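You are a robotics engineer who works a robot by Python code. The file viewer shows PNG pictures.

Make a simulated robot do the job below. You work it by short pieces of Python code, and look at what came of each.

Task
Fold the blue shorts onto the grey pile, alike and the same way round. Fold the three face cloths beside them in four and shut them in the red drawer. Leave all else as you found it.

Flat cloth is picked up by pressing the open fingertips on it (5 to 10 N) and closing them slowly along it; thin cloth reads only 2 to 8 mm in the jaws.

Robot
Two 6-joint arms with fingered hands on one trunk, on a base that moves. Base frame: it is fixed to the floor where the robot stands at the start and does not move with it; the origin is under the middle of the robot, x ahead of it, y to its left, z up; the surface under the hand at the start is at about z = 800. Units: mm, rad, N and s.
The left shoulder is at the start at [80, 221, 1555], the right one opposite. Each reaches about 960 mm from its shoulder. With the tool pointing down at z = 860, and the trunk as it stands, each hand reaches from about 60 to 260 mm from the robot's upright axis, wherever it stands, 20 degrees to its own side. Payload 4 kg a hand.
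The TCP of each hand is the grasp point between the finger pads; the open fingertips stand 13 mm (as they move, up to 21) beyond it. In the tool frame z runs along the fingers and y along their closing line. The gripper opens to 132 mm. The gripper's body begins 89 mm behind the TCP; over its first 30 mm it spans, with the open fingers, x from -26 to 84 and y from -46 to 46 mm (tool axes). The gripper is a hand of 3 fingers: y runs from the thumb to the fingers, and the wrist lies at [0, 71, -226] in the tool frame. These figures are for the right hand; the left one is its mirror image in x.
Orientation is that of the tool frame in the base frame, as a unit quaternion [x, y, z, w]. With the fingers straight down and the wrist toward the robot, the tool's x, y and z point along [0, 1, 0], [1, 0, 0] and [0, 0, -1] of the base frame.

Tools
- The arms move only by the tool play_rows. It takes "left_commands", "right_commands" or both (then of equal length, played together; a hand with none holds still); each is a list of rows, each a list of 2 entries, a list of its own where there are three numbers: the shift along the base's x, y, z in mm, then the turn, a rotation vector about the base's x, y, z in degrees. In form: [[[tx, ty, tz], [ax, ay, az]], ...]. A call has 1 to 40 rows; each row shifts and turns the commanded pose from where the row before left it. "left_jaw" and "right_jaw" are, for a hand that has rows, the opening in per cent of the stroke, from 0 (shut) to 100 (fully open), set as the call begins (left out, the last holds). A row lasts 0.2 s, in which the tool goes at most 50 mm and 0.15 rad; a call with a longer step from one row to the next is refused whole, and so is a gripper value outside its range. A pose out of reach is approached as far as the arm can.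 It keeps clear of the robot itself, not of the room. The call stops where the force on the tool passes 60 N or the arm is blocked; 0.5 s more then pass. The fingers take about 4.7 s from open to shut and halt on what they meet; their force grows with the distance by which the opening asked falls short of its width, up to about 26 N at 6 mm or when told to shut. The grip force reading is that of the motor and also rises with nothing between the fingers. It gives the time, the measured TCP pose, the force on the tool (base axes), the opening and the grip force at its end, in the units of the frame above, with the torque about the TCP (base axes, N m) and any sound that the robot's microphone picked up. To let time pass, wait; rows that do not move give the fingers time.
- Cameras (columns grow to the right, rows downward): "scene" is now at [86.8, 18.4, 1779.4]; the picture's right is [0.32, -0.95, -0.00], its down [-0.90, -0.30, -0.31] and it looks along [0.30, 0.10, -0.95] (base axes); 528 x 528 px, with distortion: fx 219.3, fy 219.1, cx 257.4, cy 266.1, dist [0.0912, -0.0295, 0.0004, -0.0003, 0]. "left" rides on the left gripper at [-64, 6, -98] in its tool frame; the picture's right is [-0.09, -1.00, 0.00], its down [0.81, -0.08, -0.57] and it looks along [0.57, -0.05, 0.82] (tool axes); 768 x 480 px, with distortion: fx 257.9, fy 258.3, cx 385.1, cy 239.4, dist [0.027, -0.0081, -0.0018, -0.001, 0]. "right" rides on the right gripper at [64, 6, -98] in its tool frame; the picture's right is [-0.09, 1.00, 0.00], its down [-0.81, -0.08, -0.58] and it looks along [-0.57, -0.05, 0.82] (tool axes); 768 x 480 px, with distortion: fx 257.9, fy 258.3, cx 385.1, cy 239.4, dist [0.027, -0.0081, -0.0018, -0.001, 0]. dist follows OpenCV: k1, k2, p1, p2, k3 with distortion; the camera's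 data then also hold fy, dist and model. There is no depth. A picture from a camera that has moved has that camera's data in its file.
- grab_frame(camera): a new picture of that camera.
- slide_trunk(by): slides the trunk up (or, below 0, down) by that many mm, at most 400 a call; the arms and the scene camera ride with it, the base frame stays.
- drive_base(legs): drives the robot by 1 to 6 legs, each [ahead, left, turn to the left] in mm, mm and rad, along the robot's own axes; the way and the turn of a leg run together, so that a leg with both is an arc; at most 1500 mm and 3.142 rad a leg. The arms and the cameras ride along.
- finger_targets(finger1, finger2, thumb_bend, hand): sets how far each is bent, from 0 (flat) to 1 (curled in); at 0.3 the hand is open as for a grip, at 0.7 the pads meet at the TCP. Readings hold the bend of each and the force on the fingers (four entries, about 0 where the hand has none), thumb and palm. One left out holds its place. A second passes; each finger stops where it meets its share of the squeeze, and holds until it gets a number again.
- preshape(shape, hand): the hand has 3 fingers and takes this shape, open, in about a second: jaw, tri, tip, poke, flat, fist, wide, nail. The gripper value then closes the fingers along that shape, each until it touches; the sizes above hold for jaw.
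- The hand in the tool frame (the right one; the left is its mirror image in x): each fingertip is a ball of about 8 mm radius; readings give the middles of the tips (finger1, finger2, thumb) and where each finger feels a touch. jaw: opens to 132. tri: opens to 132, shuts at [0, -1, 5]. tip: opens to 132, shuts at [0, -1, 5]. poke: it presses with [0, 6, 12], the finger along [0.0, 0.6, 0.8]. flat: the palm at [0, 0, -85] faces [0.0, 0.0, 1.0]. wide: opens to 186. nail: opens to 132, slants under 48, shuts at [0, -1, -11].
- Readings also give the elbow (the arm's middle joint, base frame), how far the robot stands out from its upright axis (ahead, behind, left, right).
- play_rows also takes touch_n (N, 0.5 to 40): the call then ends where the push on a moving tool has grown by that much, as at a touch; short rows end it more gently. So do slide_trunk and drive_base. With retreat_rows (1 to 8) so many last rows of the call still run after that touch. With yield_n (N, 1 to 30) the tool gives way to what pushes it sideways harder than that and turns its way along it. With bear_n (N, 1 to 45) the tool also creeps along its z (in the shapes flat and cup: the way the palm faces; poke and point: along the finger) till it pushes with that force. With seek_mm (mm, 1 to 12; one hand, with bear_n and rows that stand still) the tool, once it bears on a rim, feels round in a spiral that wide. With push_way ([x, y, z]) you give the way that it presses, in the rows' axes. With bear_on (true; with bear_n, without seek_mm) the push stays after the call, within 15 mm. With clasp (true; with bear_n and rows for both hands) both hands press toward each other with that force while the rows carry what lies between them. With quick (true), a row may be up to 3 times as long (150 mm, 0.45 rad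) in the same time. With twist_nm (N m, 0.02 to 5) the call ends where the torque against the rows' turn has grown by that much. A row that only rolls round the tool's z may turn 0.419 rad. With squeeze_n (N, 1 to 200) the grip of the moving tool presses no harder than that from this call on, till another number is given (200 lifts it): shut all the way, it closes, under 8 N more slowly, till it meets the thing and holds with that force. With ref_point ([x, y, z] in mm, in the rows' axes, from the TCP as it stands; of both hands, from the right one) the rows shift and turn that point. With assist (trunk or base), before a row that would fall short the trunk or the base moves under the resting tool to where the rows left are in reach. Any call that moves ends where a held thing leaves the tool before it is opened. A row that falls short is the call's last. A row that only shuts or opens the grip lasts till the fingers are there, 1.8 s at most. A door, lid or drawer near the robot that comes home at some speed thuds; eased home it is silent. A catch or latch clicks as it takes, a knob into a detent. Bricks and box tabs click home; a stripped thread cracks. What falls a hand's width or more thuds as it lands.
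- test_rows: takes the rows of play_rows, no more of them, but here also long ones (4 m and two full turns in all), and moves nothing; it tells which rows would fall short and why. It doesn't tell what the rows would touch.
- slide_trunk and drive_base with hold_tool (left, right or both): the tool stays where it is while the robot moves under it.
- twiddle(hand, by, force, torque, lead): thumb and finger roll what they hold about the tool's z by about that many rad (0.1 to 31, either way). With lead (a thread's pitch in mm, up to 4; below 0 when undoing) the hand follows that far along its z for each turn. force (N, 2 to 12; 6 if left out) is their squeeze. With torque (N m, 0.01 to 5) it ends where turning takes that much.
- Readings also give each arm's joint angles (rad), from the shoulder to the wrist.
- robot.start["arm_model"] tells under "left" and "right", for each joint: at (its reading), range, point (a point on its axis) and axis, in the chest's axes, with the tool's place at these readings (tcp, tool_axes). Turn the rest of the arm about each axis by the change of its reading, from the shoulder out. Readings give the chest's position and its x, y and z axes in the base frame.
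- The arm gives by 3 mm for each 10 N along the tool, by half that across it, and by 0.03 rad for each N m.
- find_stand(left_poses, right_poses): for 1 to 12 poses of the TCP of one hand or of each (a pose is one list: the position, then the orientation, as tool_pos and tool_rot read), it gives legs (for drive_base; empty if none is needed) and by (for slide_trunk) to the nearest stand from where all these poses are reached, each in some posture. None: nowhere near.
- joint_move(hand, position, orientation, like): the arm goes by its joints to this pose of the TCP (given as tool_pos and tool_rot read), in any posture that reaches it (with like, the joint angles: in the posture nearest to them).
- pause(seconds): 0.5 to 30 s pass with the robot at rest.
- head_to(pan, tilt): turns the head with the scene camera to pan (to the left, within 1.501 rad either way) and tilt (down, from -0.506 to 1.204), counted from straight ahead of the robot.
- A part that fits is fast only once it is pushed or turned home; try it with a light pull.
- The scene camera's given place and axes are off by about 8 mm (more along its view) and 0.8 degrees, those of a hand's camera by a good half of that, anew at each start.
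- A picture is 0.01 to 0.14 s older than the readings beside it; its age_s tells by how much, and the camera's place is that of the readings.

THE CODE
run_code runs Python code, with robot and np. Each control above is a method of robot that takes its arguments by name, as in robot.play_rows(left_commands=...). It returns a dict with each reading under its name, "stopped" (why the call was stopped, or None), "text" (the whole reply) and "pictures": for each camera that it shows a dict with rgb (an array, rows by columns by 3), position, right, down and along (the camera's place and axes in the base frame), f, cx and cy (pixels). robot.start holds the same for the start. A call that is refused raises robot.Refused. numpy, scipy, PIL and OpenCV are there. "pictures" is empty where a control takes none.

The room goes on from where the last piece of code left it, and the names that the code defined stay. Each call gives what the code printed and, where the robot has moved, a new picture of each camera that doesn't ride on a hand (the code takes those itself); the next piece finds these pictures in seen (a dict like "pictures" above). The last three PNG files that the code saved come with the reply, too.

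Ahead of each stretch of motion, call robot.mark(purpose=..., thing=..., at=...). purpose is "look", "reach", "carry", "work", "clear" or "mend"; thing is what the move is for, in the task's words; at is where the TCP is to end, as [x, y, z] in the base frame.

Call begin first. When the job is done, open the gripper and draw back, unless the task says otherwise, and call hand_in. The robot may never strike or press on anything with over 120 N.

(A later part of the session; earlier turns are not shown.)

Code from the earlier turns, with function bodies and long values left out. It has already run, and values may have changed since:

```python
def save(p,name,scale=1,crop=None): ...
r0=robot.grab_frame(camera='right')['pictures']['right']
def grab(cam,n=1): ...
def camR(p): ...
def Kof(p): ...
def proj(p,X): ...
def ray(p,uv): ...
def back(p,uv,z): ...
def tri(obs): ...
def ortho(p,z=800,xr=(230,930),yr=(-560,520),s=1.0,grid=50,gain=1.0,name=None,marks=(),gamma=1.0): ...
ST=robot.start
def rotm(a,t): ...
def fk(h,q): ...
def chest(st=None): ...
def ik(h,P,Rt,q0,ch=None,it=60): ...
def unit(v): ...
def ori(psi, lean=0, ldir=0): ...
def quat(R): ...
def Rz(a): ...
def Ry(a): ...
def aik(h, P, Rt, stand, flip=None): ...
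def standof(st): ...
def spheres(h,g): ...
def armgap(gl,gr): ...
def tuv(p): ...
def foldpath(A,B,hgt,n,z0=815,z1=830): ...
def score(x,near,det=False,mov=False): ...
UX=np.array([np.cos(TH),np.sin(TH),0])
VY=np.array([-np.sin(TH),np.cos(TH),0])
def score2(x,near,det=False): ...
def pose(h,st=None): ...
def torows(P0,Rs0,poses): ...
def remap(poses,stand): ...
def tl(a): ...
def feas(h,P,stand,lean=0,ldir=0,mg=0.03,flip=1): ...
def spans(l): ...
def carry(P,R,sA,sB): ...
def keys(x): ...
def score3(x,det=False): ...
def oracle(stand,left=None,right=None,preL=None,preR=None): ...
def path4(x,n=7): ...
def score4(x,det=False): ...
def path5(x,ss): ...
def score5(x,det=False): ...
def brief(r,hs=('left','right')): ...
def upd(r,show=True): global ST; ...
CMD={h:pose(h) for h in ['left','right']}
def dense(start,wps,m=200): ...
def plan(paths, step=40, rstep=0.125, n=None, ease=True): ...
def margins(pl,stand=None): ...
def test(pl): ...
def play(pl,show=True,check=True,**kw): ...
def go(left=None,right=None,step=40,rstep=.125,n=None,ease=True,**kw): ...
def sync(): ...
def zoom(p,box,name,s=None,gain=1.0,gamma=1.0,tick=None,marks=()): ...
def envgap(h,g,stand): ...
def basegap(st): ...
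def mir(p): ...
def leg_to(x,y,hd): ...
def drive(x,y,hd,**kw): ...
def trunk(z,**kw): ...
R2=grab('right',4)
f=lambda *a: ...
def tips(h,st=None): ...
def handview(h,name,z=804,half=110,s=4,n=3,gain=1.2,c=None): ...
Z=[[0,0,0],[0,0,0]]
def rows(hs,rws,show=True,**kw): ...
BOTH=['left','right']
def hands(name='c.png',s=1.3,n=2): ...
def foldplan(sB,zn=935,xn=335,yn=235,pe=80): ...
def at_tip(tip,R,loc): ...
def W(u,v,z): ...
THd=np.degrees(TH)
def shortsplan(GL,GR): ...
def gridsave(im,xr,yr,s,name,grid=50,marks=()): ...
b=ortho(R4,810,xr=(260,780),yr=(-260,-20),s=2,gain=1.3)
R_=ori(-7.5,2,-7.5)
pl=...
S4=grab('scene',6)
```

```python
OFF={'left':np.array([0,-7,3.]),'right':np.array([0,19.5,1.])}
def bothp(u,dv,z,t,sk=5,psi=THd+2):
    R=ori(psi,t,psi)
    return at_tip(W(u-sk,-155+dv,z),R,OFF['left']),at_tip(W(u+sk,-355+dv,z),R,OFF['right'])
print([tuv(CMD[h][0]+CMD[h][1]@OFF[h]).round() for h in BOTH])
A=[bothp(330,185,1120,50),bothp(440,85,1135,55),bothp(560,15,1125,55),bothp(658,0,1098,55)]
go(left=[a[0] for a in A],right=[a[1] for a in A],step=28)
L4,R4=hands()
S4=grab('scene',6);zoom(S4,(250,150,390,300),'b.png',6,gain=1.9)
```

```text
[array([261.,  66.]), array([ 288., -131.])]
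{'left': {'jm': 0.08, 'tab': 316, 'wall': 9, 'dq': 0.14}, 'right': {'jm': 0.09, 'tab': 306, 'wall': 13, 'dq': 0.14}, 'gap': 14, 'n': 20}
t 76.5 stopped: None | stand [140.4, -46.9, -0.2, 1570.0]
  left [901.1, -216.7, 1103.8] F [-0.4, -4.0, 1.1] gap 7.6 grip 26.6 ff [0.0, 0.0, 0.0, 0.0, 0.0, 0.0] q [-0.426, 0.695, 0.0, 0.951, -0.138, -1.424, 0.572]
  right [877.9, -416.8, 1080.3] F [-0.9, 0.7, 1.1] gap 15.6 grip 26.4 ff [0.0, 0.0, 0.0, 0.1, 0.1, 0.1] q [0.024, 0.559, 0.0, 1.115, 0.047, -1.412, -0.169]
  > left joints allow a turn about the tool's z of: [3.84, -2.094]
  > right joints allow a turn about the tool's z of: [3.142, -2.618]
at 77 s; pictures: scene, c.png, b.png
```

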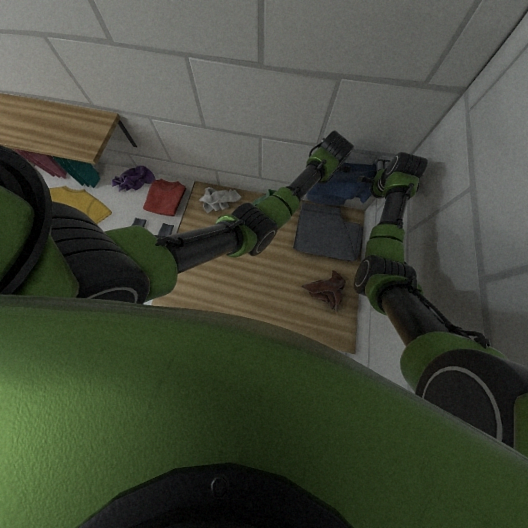

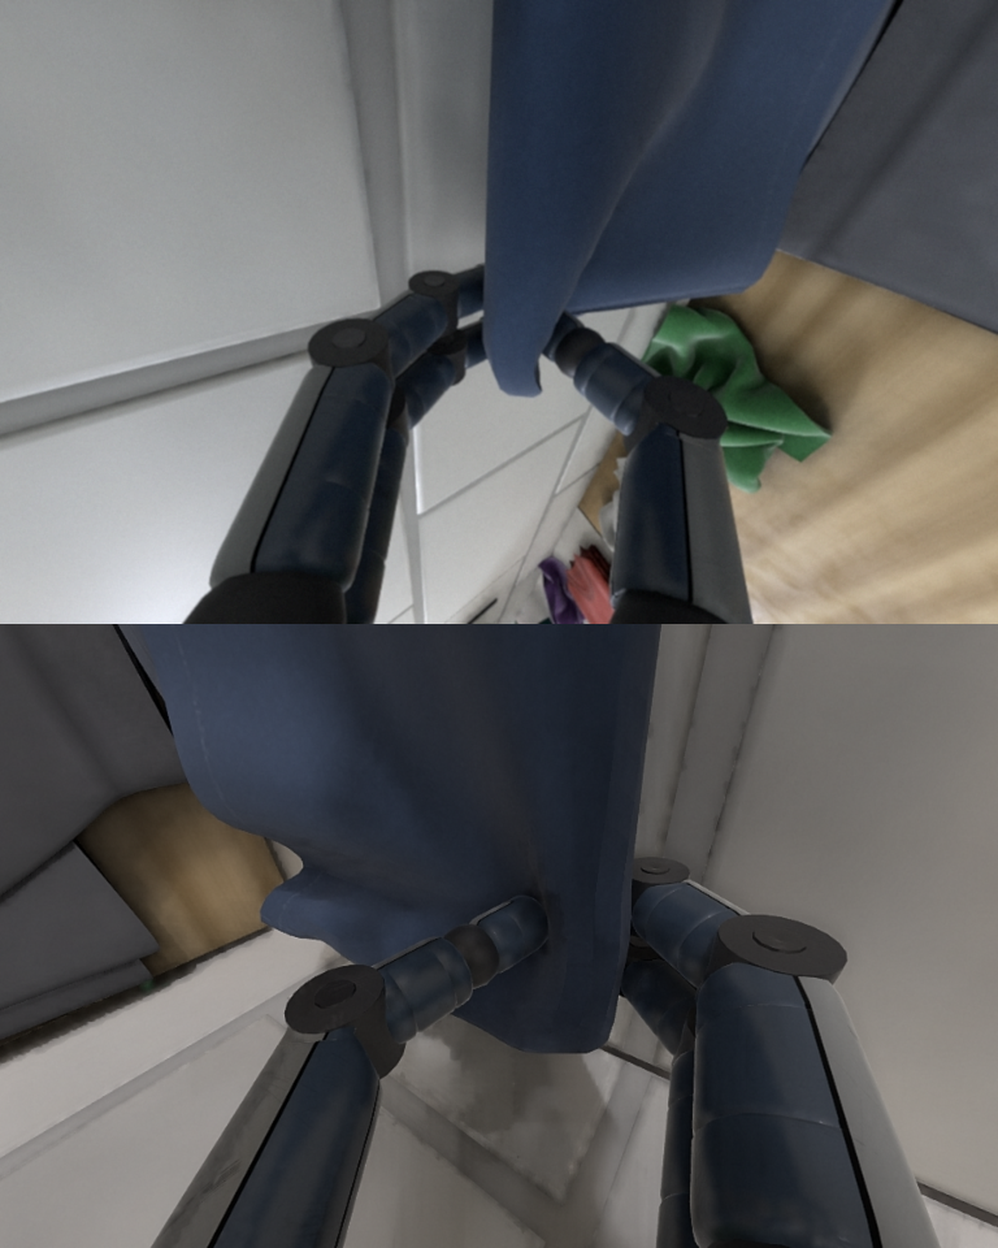

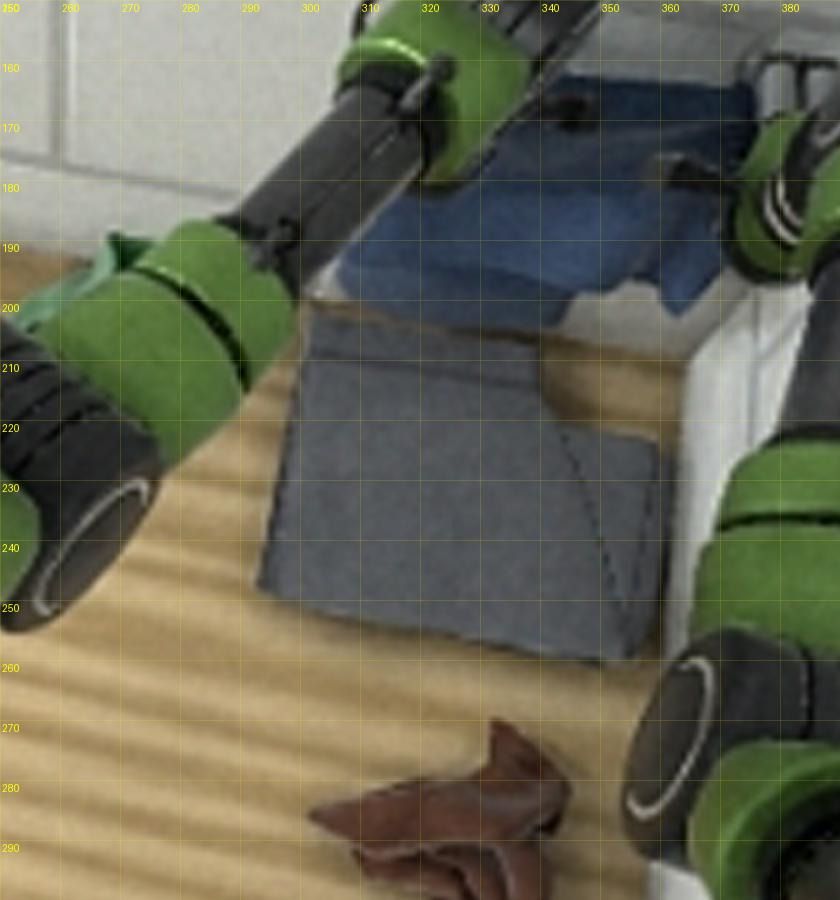

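```python
def onu(p,uv,u):
    d=ray(p,uv)[0];t=(u-tuv(p['position'])[0])/(d[:2]@UX[:2]);X=p['position']+d*t;return np.r_[tuv(X),X[2]].round()
for nm,uv in [('waist R',(343,203.5)),('waist mid',(328,204)),('waist L',(308,199)),('hem L',(306,194)),('hem mid',(338,198.5)),('hem R',(363,202.5))]:
    print(nm,[onu(S4,uv,u).tolist() for u in (645,660,675)])
for uv in [(302,202),(340,208),(293,248),(354,259)]: print(tuv(back(S4,uv,823)).round())
print(tri([(S4,(363,202.5)),(R4,np.array([262,915-624])/1.3)]),tri([(S4,(306,194)),(L4,np.array([757,285])/1.3)]))
```

```text
waist R [[645.0, -313.0, 886.0], [660.0, -319.0, 866.0], [675.0, -325.0, 846.0]]
waist mid [[645.0, -250.0, 864.0], [660.0, -255.0, 843.0], [675.0, -259.0, 822.0]]
waist L [[645.0, -151.0, 875.0], [660.0, -153.0, 855.0], [675.0, -155.0, 835.0]]
hem L [[645.0, -134.0, 909.0], [660.0, -136.0, 890.0], [675.0, -138.0, 870.0]]
hem mid [[645.0, -280.0, 915.0], [660.0, -285.0, 896.0], [675.0, -290.0, 876.0]]
hem R [[645.0, -391.0, 915.0], [660.0, -398.0, 896.0], [675.0, -406.0, 877.0]]
[ 660. -130.]
[ 663. -320.]
[ 401. -128.]
[ 405. -411.]
(array([ 849.21566998, -435.52063276,  942.51739028]), [array([-0.6,  0.1]), array([2.3, 3.1])]) (array([ 874.43385326, -190.51380587,  935.66681654]), [array([-0. , -0.1]), array([ 0.4, -0.1])])
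at 77 s; pictures: none, as the robot has not moved
```

```python
A=[bothp(657,0,1068,62),bothp(632,0,1032,72),bothp(592,0,990,80)]
go(left=[a[0] for a in A],right=[a[1] for a in A],step=16)
L4,R4=hands()
S4=grab('scene',6);zoom(S4,(250,150,390,300),'b.png',6,gain=1.9)
```

```text
{'left': {'jm': 0.34, 'tab': 171, 'wall': 9, 'dq': 0.09}, 'right': {'jm': 0.52, 'tab': 144, 'wall': 12, 'dq': 0.1}, 'gap': 20, 'n': 11}
t 79.7 stopped: None | stand [139.2, -46.7, -0.2, 1570.0]
  left [831.7, -210.0, 995.3] F [-0.6, -4.6, 2.7] gap 7.5 grip 26.0 ff [0.1, 0.0, 0.0, 0.0, 0.0, 0.1] q [-0.569, 0.426, 0.0, 0.845, -0.618, -0.81, 1.04]
  right [819.3, -411.0, 968.6] F [-1.4, 0.2, 2.6] gap 15.8 grip 25.7 ff [0.0, 0.0, 0.0, 0.0, 0.0, 0.1] q [0.066, 0.281, 0.0, 0.977, 0.25, -0.581, -0.372]
  > left joints allow a turn about the tool's z of: [0.698, -0.873]
  > right joints allow a turn about the tool's z of: [1.396, -1.745]
at 80 s; pictures: scene, c.png, b.png
```

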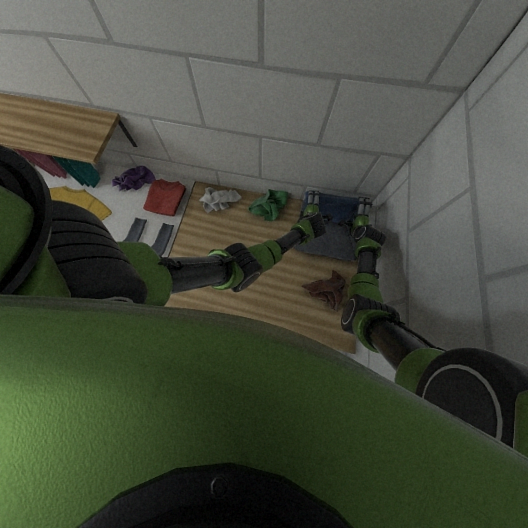

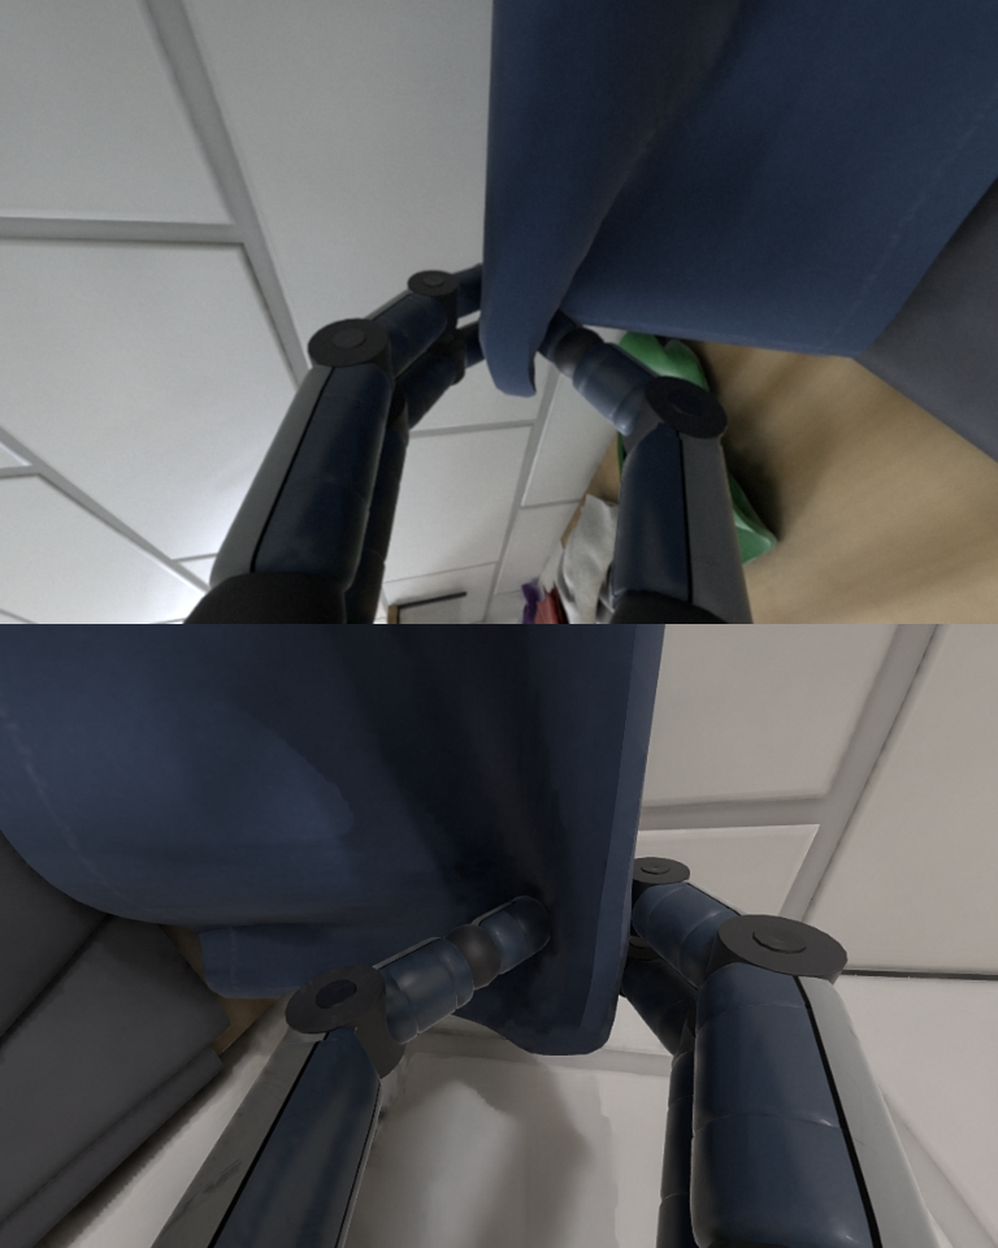

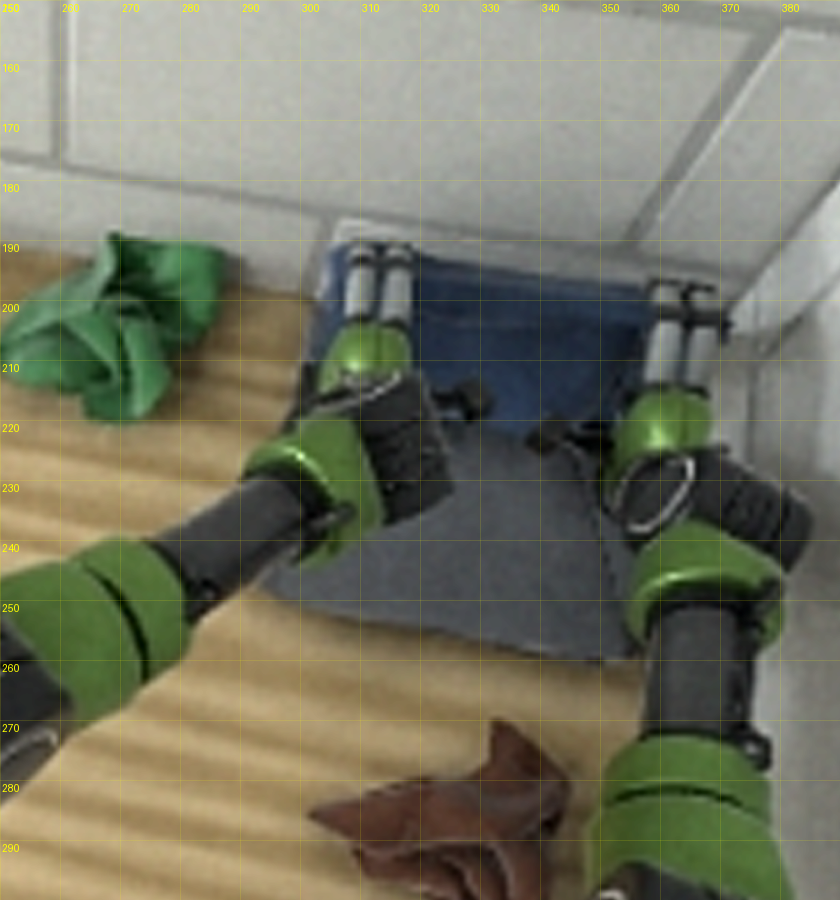

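```python
print(tuv(back(S4,(335,222.5),828)),tuv(back(L4,np.array([857,355])/1.3,828)))
A=[bothp(560,0,962,80),bothp(500,0,905,74),bothp(455,0,866,68),bothp(428,0,850,64)]
go(left=[a[0] for a in A],right=[a[1] for a in A],step=16)
L4,R4=hands()
S4=grab('scene',8);ortho(S4,830,xr=(520,960),yr=(-540,-60),s=2.2,gain=1.9,name='b.png')
```

```text
[ 573.8915132  -303.97716264] [ 571.5579293  -126.60501649]
{'left': {'jm': 0.27, 'tab': 64, 'wall': 84, 'dq': 0.04}, 'right': {'jm': 0.5, 'tab': 39, 'wall': 35, 'dq': 0.03}, 'gap': 20, 'n': 16}
t 83.7 stopped: None | stand [136.1, -45.3, -0.2, 1570.0]
  left [670.3, -194.0, 856.6] F [0.6, -4.7, 3.6] gap 7.3 grip 26.4 ff [0.1, 0.0, 0.0, 0.1, 0.0, 0.0] q [-0.75, 0.262, 0.0, 0.806, -0.436, -0.841, 1.152]
  right [652.2, -395.2, 835.1] F [-2.1, 0.5, 14.0] gap 14.8 grip 26.2 ff [0.1, 0.0, 0.0, 0.0, 12.0, 0.0] q [0.129, 0.028, 0.0, 1.044, 0.171, -0.679, -0.386]
  > left joints allow a turn about the tool's z of: [0.698, -1.047]
  > right joints allow a turn about the tool's z of: [1.571, -1.92]
at 86 s; pictures: scene, c.png, b.png
```

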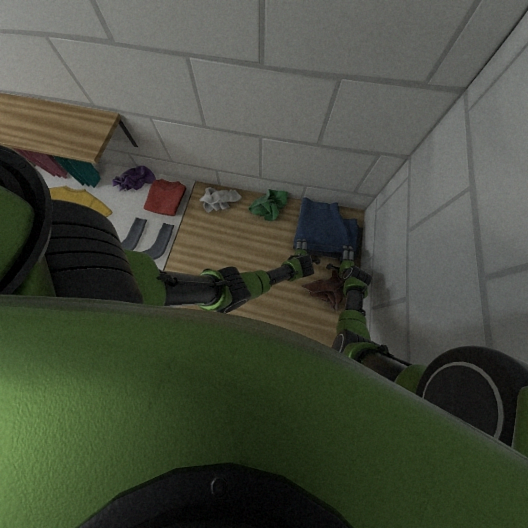

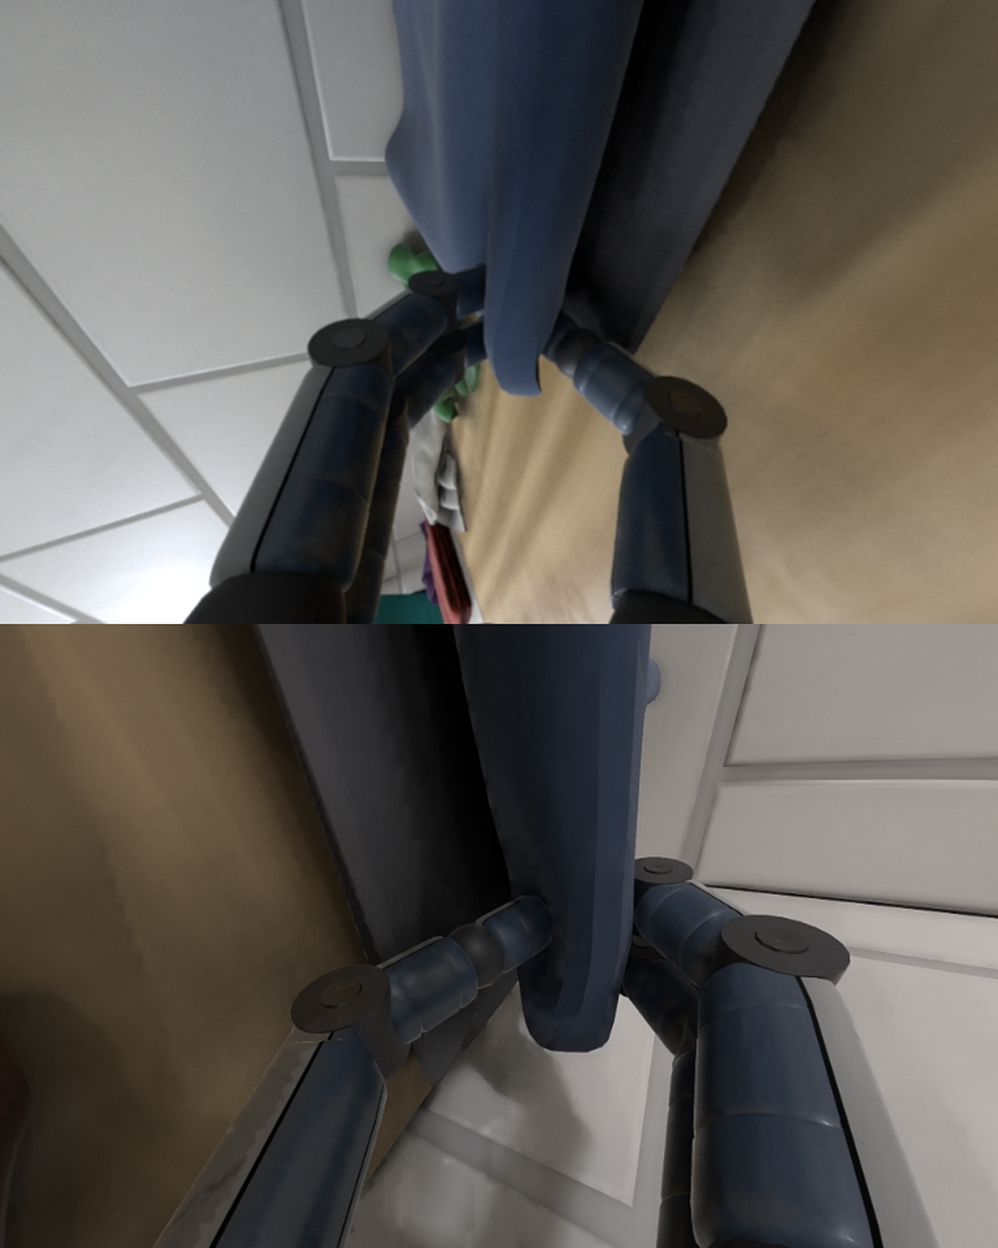

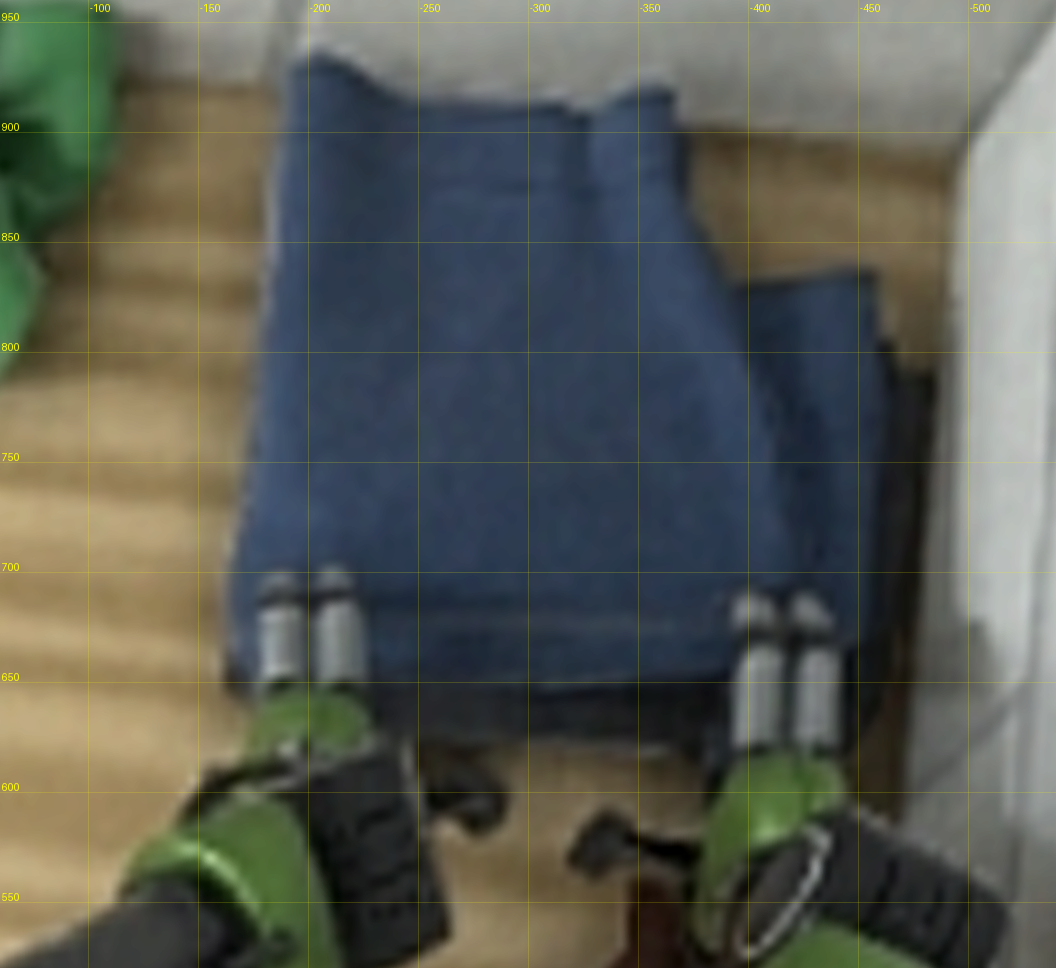

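```python
cl,cr=CMD['left'],CMD['right']
def rel(c,du,dz,dv=0): return (c[0]+UX*du+VY*dv+[0,0,dz],c[1])
go(left=[rel(cl,-7,0)],right=[rel(cr,-8,7)],n=2,show=False)
robot.mark(purpose='clear',thing='blue shorts',at=(cl[0]+[-80,8,60]).tolist())
cl,cr=CMD['left'],CMD['right']
pl={'left':[rel(cl,*a) for a in [(0,1),(-1,3),(-3,6),(-7,9),(-14,11),(-26,14),(-42,18),(-58,26),(-70,42),(-76,60)]],
    'right':[rel(cr,*a) for a in [(0,3),(-1,8),(-3,13),(-7,18),(-14,22),(-26,26),(-42,32),(-58,42),(-70,60),(-76,80)]]}
play(pl,left_jaw=28,right_jaw=30)
L4,R4=hands()
S4=grab('scene',10);ortho(S4,835,xr=(520,960),yr=(-540,-60),s=2.2,gain=1.9,name='b.png')
```

```text
{'left': {'jm': 0.31, 'tab': 64, 'wall': 199, 'dq': 0.01}, 'right': {'jm': 0.62, 'tab': 43, 'wall': 36, 'dq': 0.03}, 'gap': 18, 'n': 2}
t 93.6 stopped: None | stand [136.5, -45.8, -0.2, 1569.9]
  left [587.7, -186.1, 915.9] F [-0.3, -3.1, 2.7] gap 38.5 grip 0.1 ff [0.0, 0.0, 0.1, 0.1, 0.0, 0.1] q [-0.923, 0.01, 0.0, 1.325, -0.398, -1.152, 1.197]
  right [567.8, -386.4, 918.2] F [-1.1, -0.4, 2.6] gap 38.1 grip 0.0 ff [0.0, 0.1, 0.1, 0.0, 0.0, 0.0] q [0.208, -0.302, 0.0, 1.63, 0.175, -0.941, -0.428]
  > left joints allow a turn about the tool's z of: [4.538, -1.047]
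  > right joints allow a turn about the tool's z of: [3.316, -2.443]
at 94 s; pictures: scene, c.png, b.png
```

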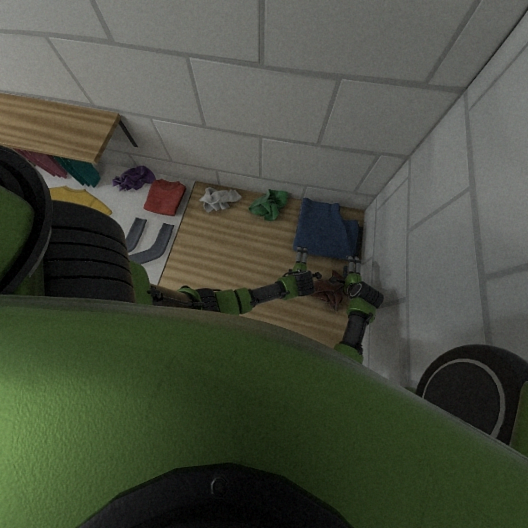

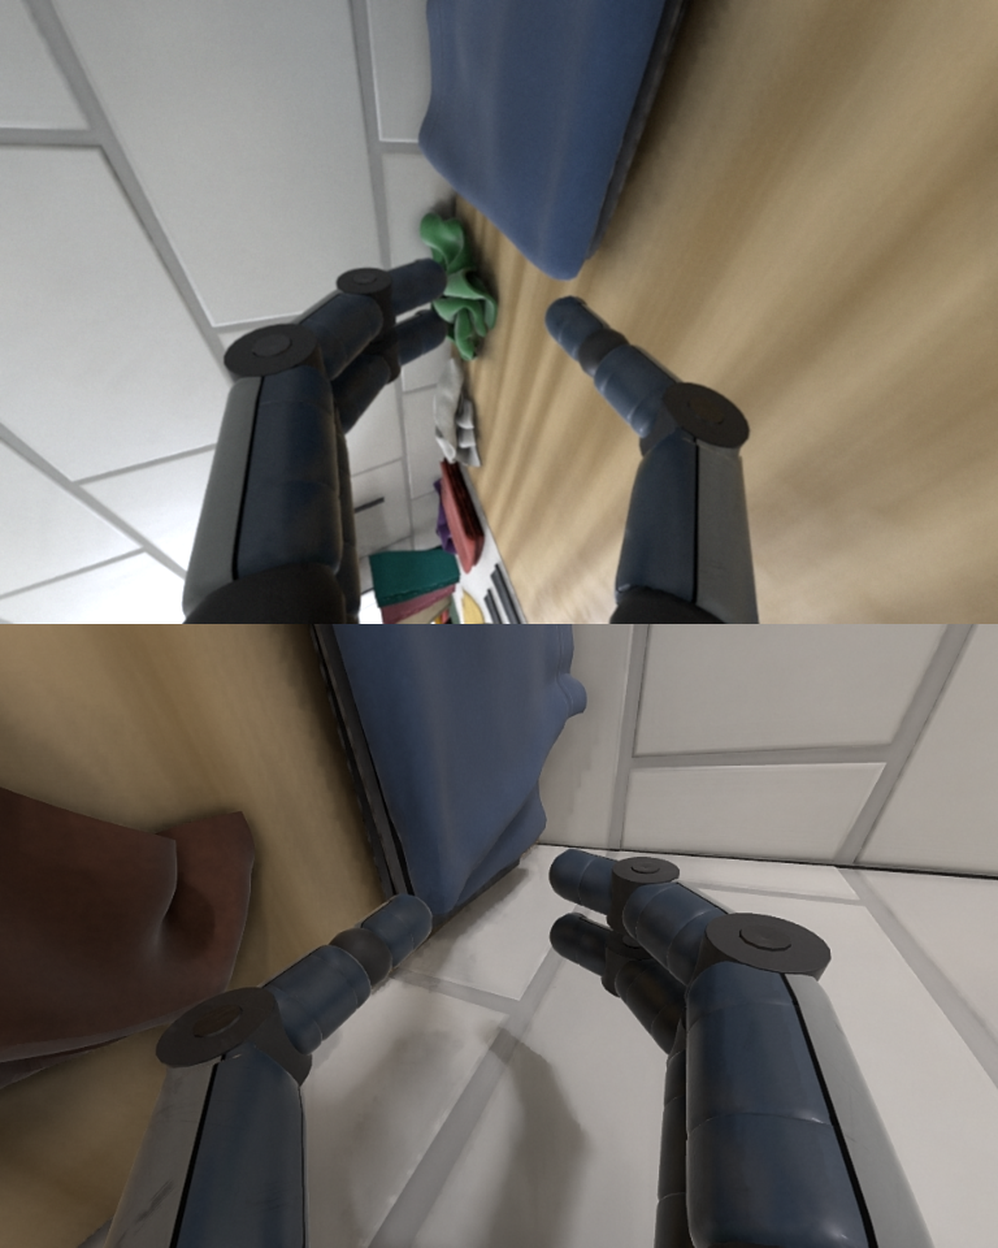

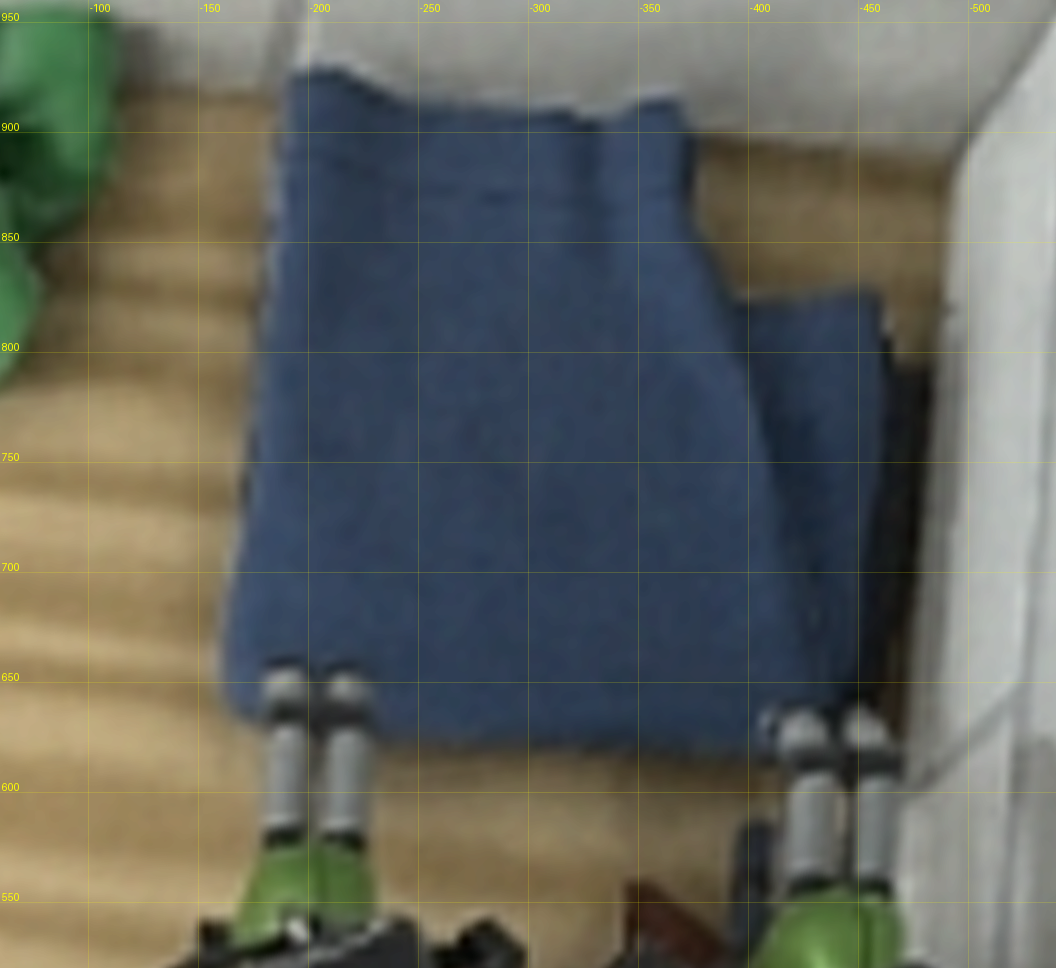

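```python
zoom(R4,(230,0,480,240),'a.png',4,gain=1.5)
zoom(R2,(420,50,600,280),'b.png',4,gain=1.1)
ortho(S4,820,xr=(330,1000),yr=(-480,420),s=1.3,gain=1.9,name='c.png')
```

```text
at 94 s; pictures: a.png, b.png, c.png
```

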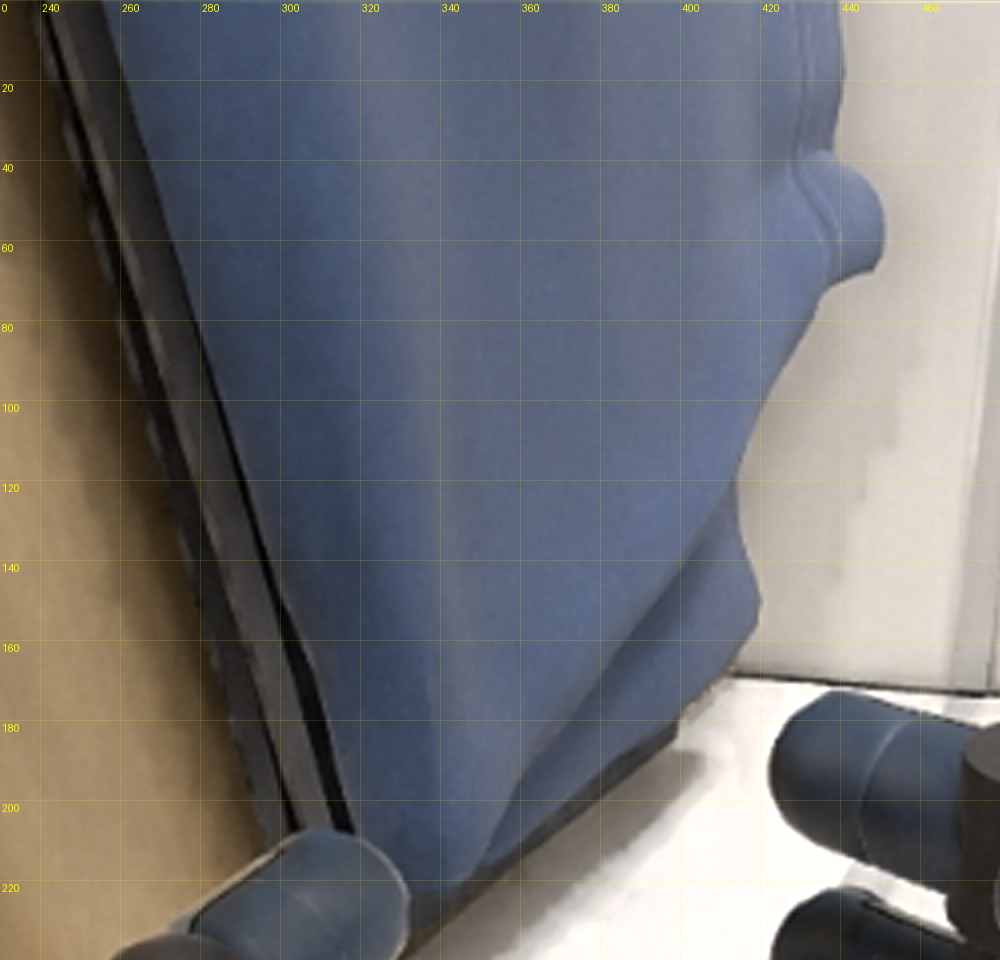

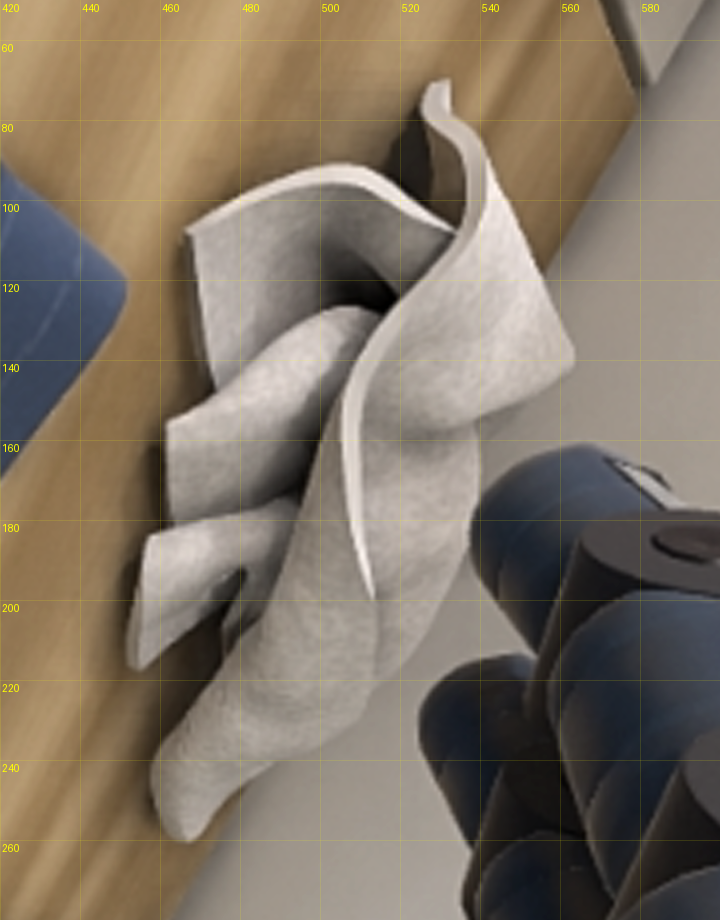

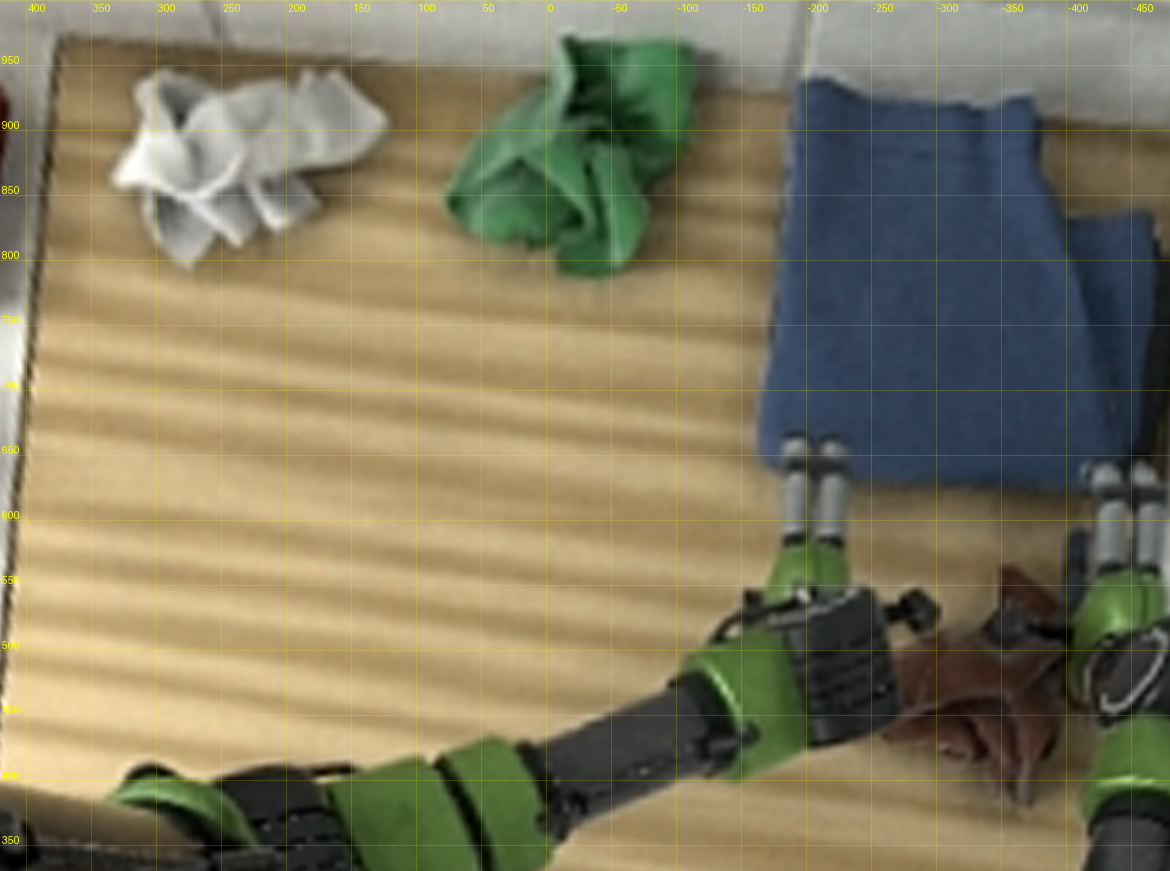

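```python
PIC={}
def snap(tag,n=3,cams=('left','right','scene')):
    for c in cams: PIC[tag+c[0]]=grab(c,n if c!='scene' else 8)
    return [PIC[tag+c[0]] for c in cams]
PIC['r_low']=R4
robot.mark(purpose='reach',thing='brown face cloth',at=[490,-350,930])
pl=plan({'left':[((540,-70,935),ori(0,45,0)),((480,60,950),ori(0,30,0))],'right':[((525,-372,935),ori(-4,38,-4)),((480,-355,935),ori(-5,12,-5))]})
print(margins(pl));play(pl,left_jaw=45,right_jaw=36)
a,b,c=snap('b1')
zoom(b,(150,0,620,380),'a.png',2.5,gain=1.6)
```

```text
{'left': {'jm': 0.29, 'tab': 130, 'wall': 210, 'dq': 0.11}, 'right': {'jm': -0.09, 'tab': 134, 'wall': 37, 'dq': 0.16}, 'gap': 26, 'n': 10}
Traceback (most recent call last):
  File "code51", line 9, in <module>
    print(margins(pl));play(pl,left_jaw=45,right_jaw=36)
                       ~~~~^^^^^^^^^^^^^^^^^^^^^^^^^^^^^
  File "code14", line 59, in play
    if 'every row is in reach' not in t: raise RuntimeError(t)
                                         ^^^^^^^^^^^^^^^^^^^^^
RuntimeError: right hand would fall short: row 9, 10 (row 9: joint 5 at its end (1 is at the shoulder); short by 4.0 mm and 0.035 rad; no clear posture reaches the last pose from here; it does with the base 200.0 mm ahead and 0.0 to the left; it does with the tool turned by [0.157, -0.192, 0.035] rad about the base axes; with assist the robot looks for a place from which the rows are in reach)
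at 94 s; pictures: scene
```

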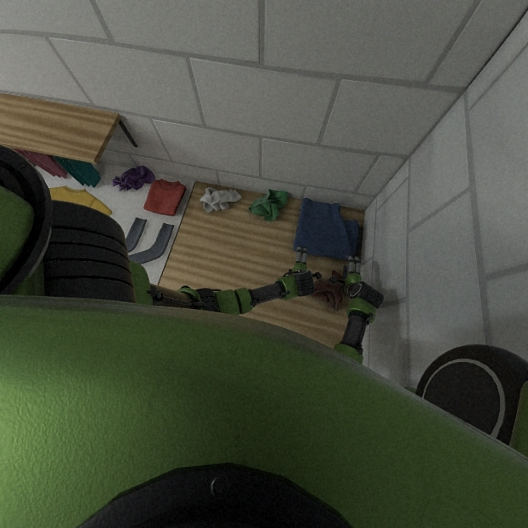

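```python
pl=plan({'left':[((540,-70,935),ori(0,45,0)),((480,60,950),ori(0,30,0))],'right':[((540,-372,928),ori(-4,42,-4)),((515,-355,925),ori(-5,20,-5))]})
print(margins(pl));play(pl,left_jaw=45,right_jaw=36)
a,b,c=snap('b1')
zoom(b,(100,0,570,380),'a.png',2.5,gain=1.7)
```

```text
{'left': {'jm': 0.29, 'tab': 131, 'wall': 213, 'dq': 0.12}, 'right': {'jm': 0.07, 'tab': 133, 'wall': 38, 'dq': 0.16}, 'gap': 28, 'n': 9}
t 96.8 stopped: None | stand [136.3, -44.9, -0.2, 1570.0]
  left [478.5, 61.2, 948.7] F [-0.6, -1.9, 1.3] gap 59.2 grip 0.0 ff [0.0, 0.0, 0.1, 0.0, 0.1, 0.1] q [-0.305, -0.506, 0.0, 2.059, 0.087, -1.703, 0.513]
  right [513.6, -355.7, 922.2] F [-0.7, 0.0, 0.8] gap 46.9 grip 0.1 ff [0.0, 0.0, 0.0, 0.1, 0.0, 0.0] q [0.026, -0.103, 0.0, 1.684, -0.052, -1.925, -0.154]
  > left joints allow a turn about the tool's z of: [3.665, -2.094]
  > right joints allow a turn about the tool's z of: [3.142, -2.618]
at 97 s; pictures: scene, a.png
```

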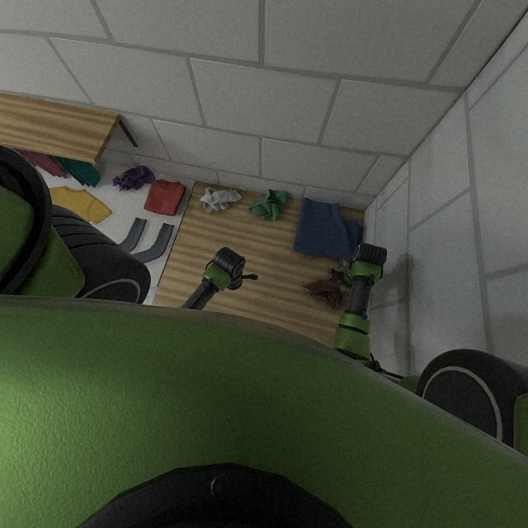

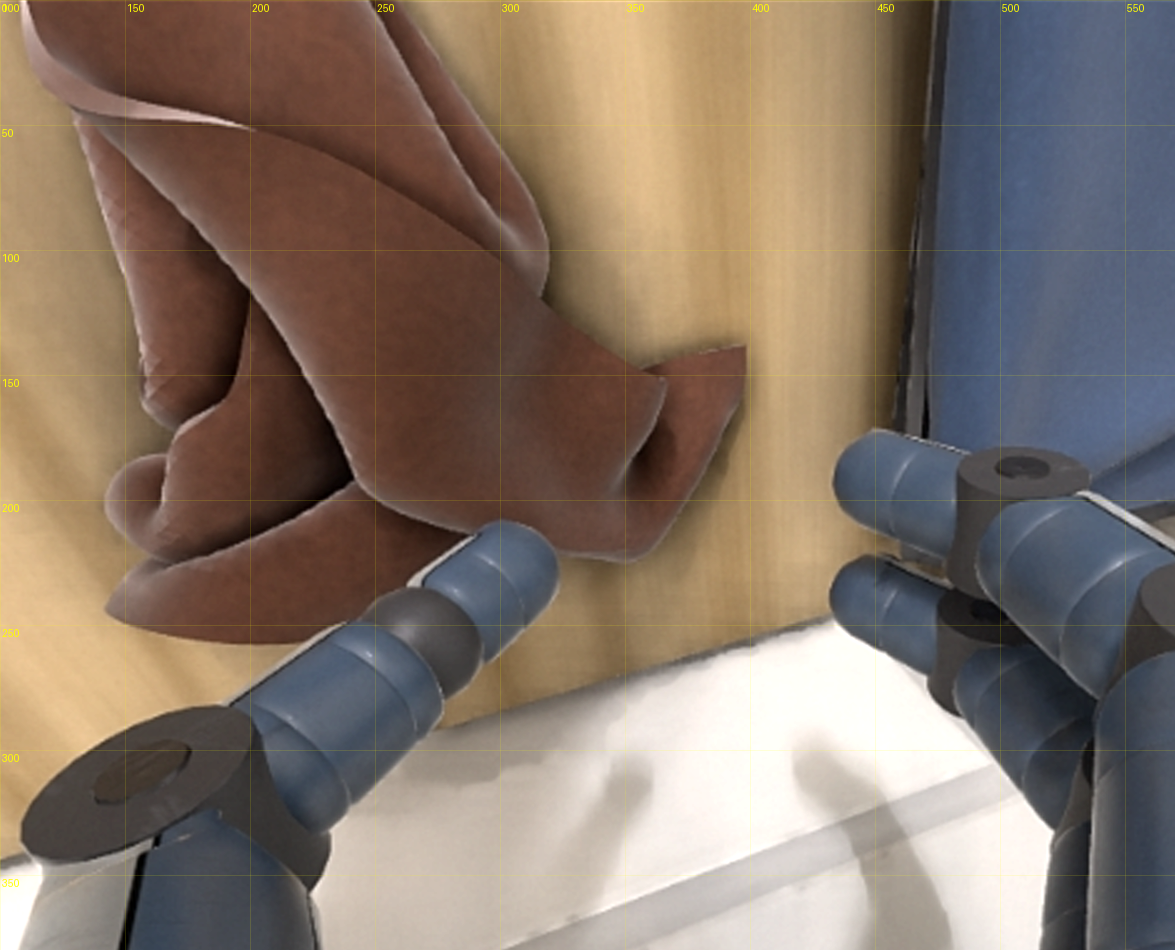

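```python
zoom(PIC['r_low'],(60,110,240,300),'a.png',5,gain=3.0)
zoom(r0,(360,330,560,480),'b.png',5,gain=1.7)
zoom(PIC['b1r'],(290,90,420,240),'c.png',7,gain=1.9)
print(tri([(PIC['b1r'],(398,138)),(PIC['r_low'],np.array([243,813-624])/1.3)]))
print(tri([(PIC['b1r'],(398,158)),(PIC['r_low'],np.array([255,850-624])/1.3)]))
print(tri([(PIC['b1r'],(365,152)),(PIC['r_low'],np.array([176,842-624])/1.3)]))
```

```text
(array([ 573.85372597, -355.48906148,  790.87052973]), [array([-1.1, -1. ]), array([2.7, 1.3])])
(array([ 570.98549382, -372.47110522,  789.66725165]), [array([-1.8, -1.7]), array([4.2, 1.9])])
(array([ 534.72883544, -349.60248987,  822.26737129]), [array([-0.9, -0.6]), array([2.6, 0.8])])
at 97 s; pictures: a.png, b.png, c.png
```

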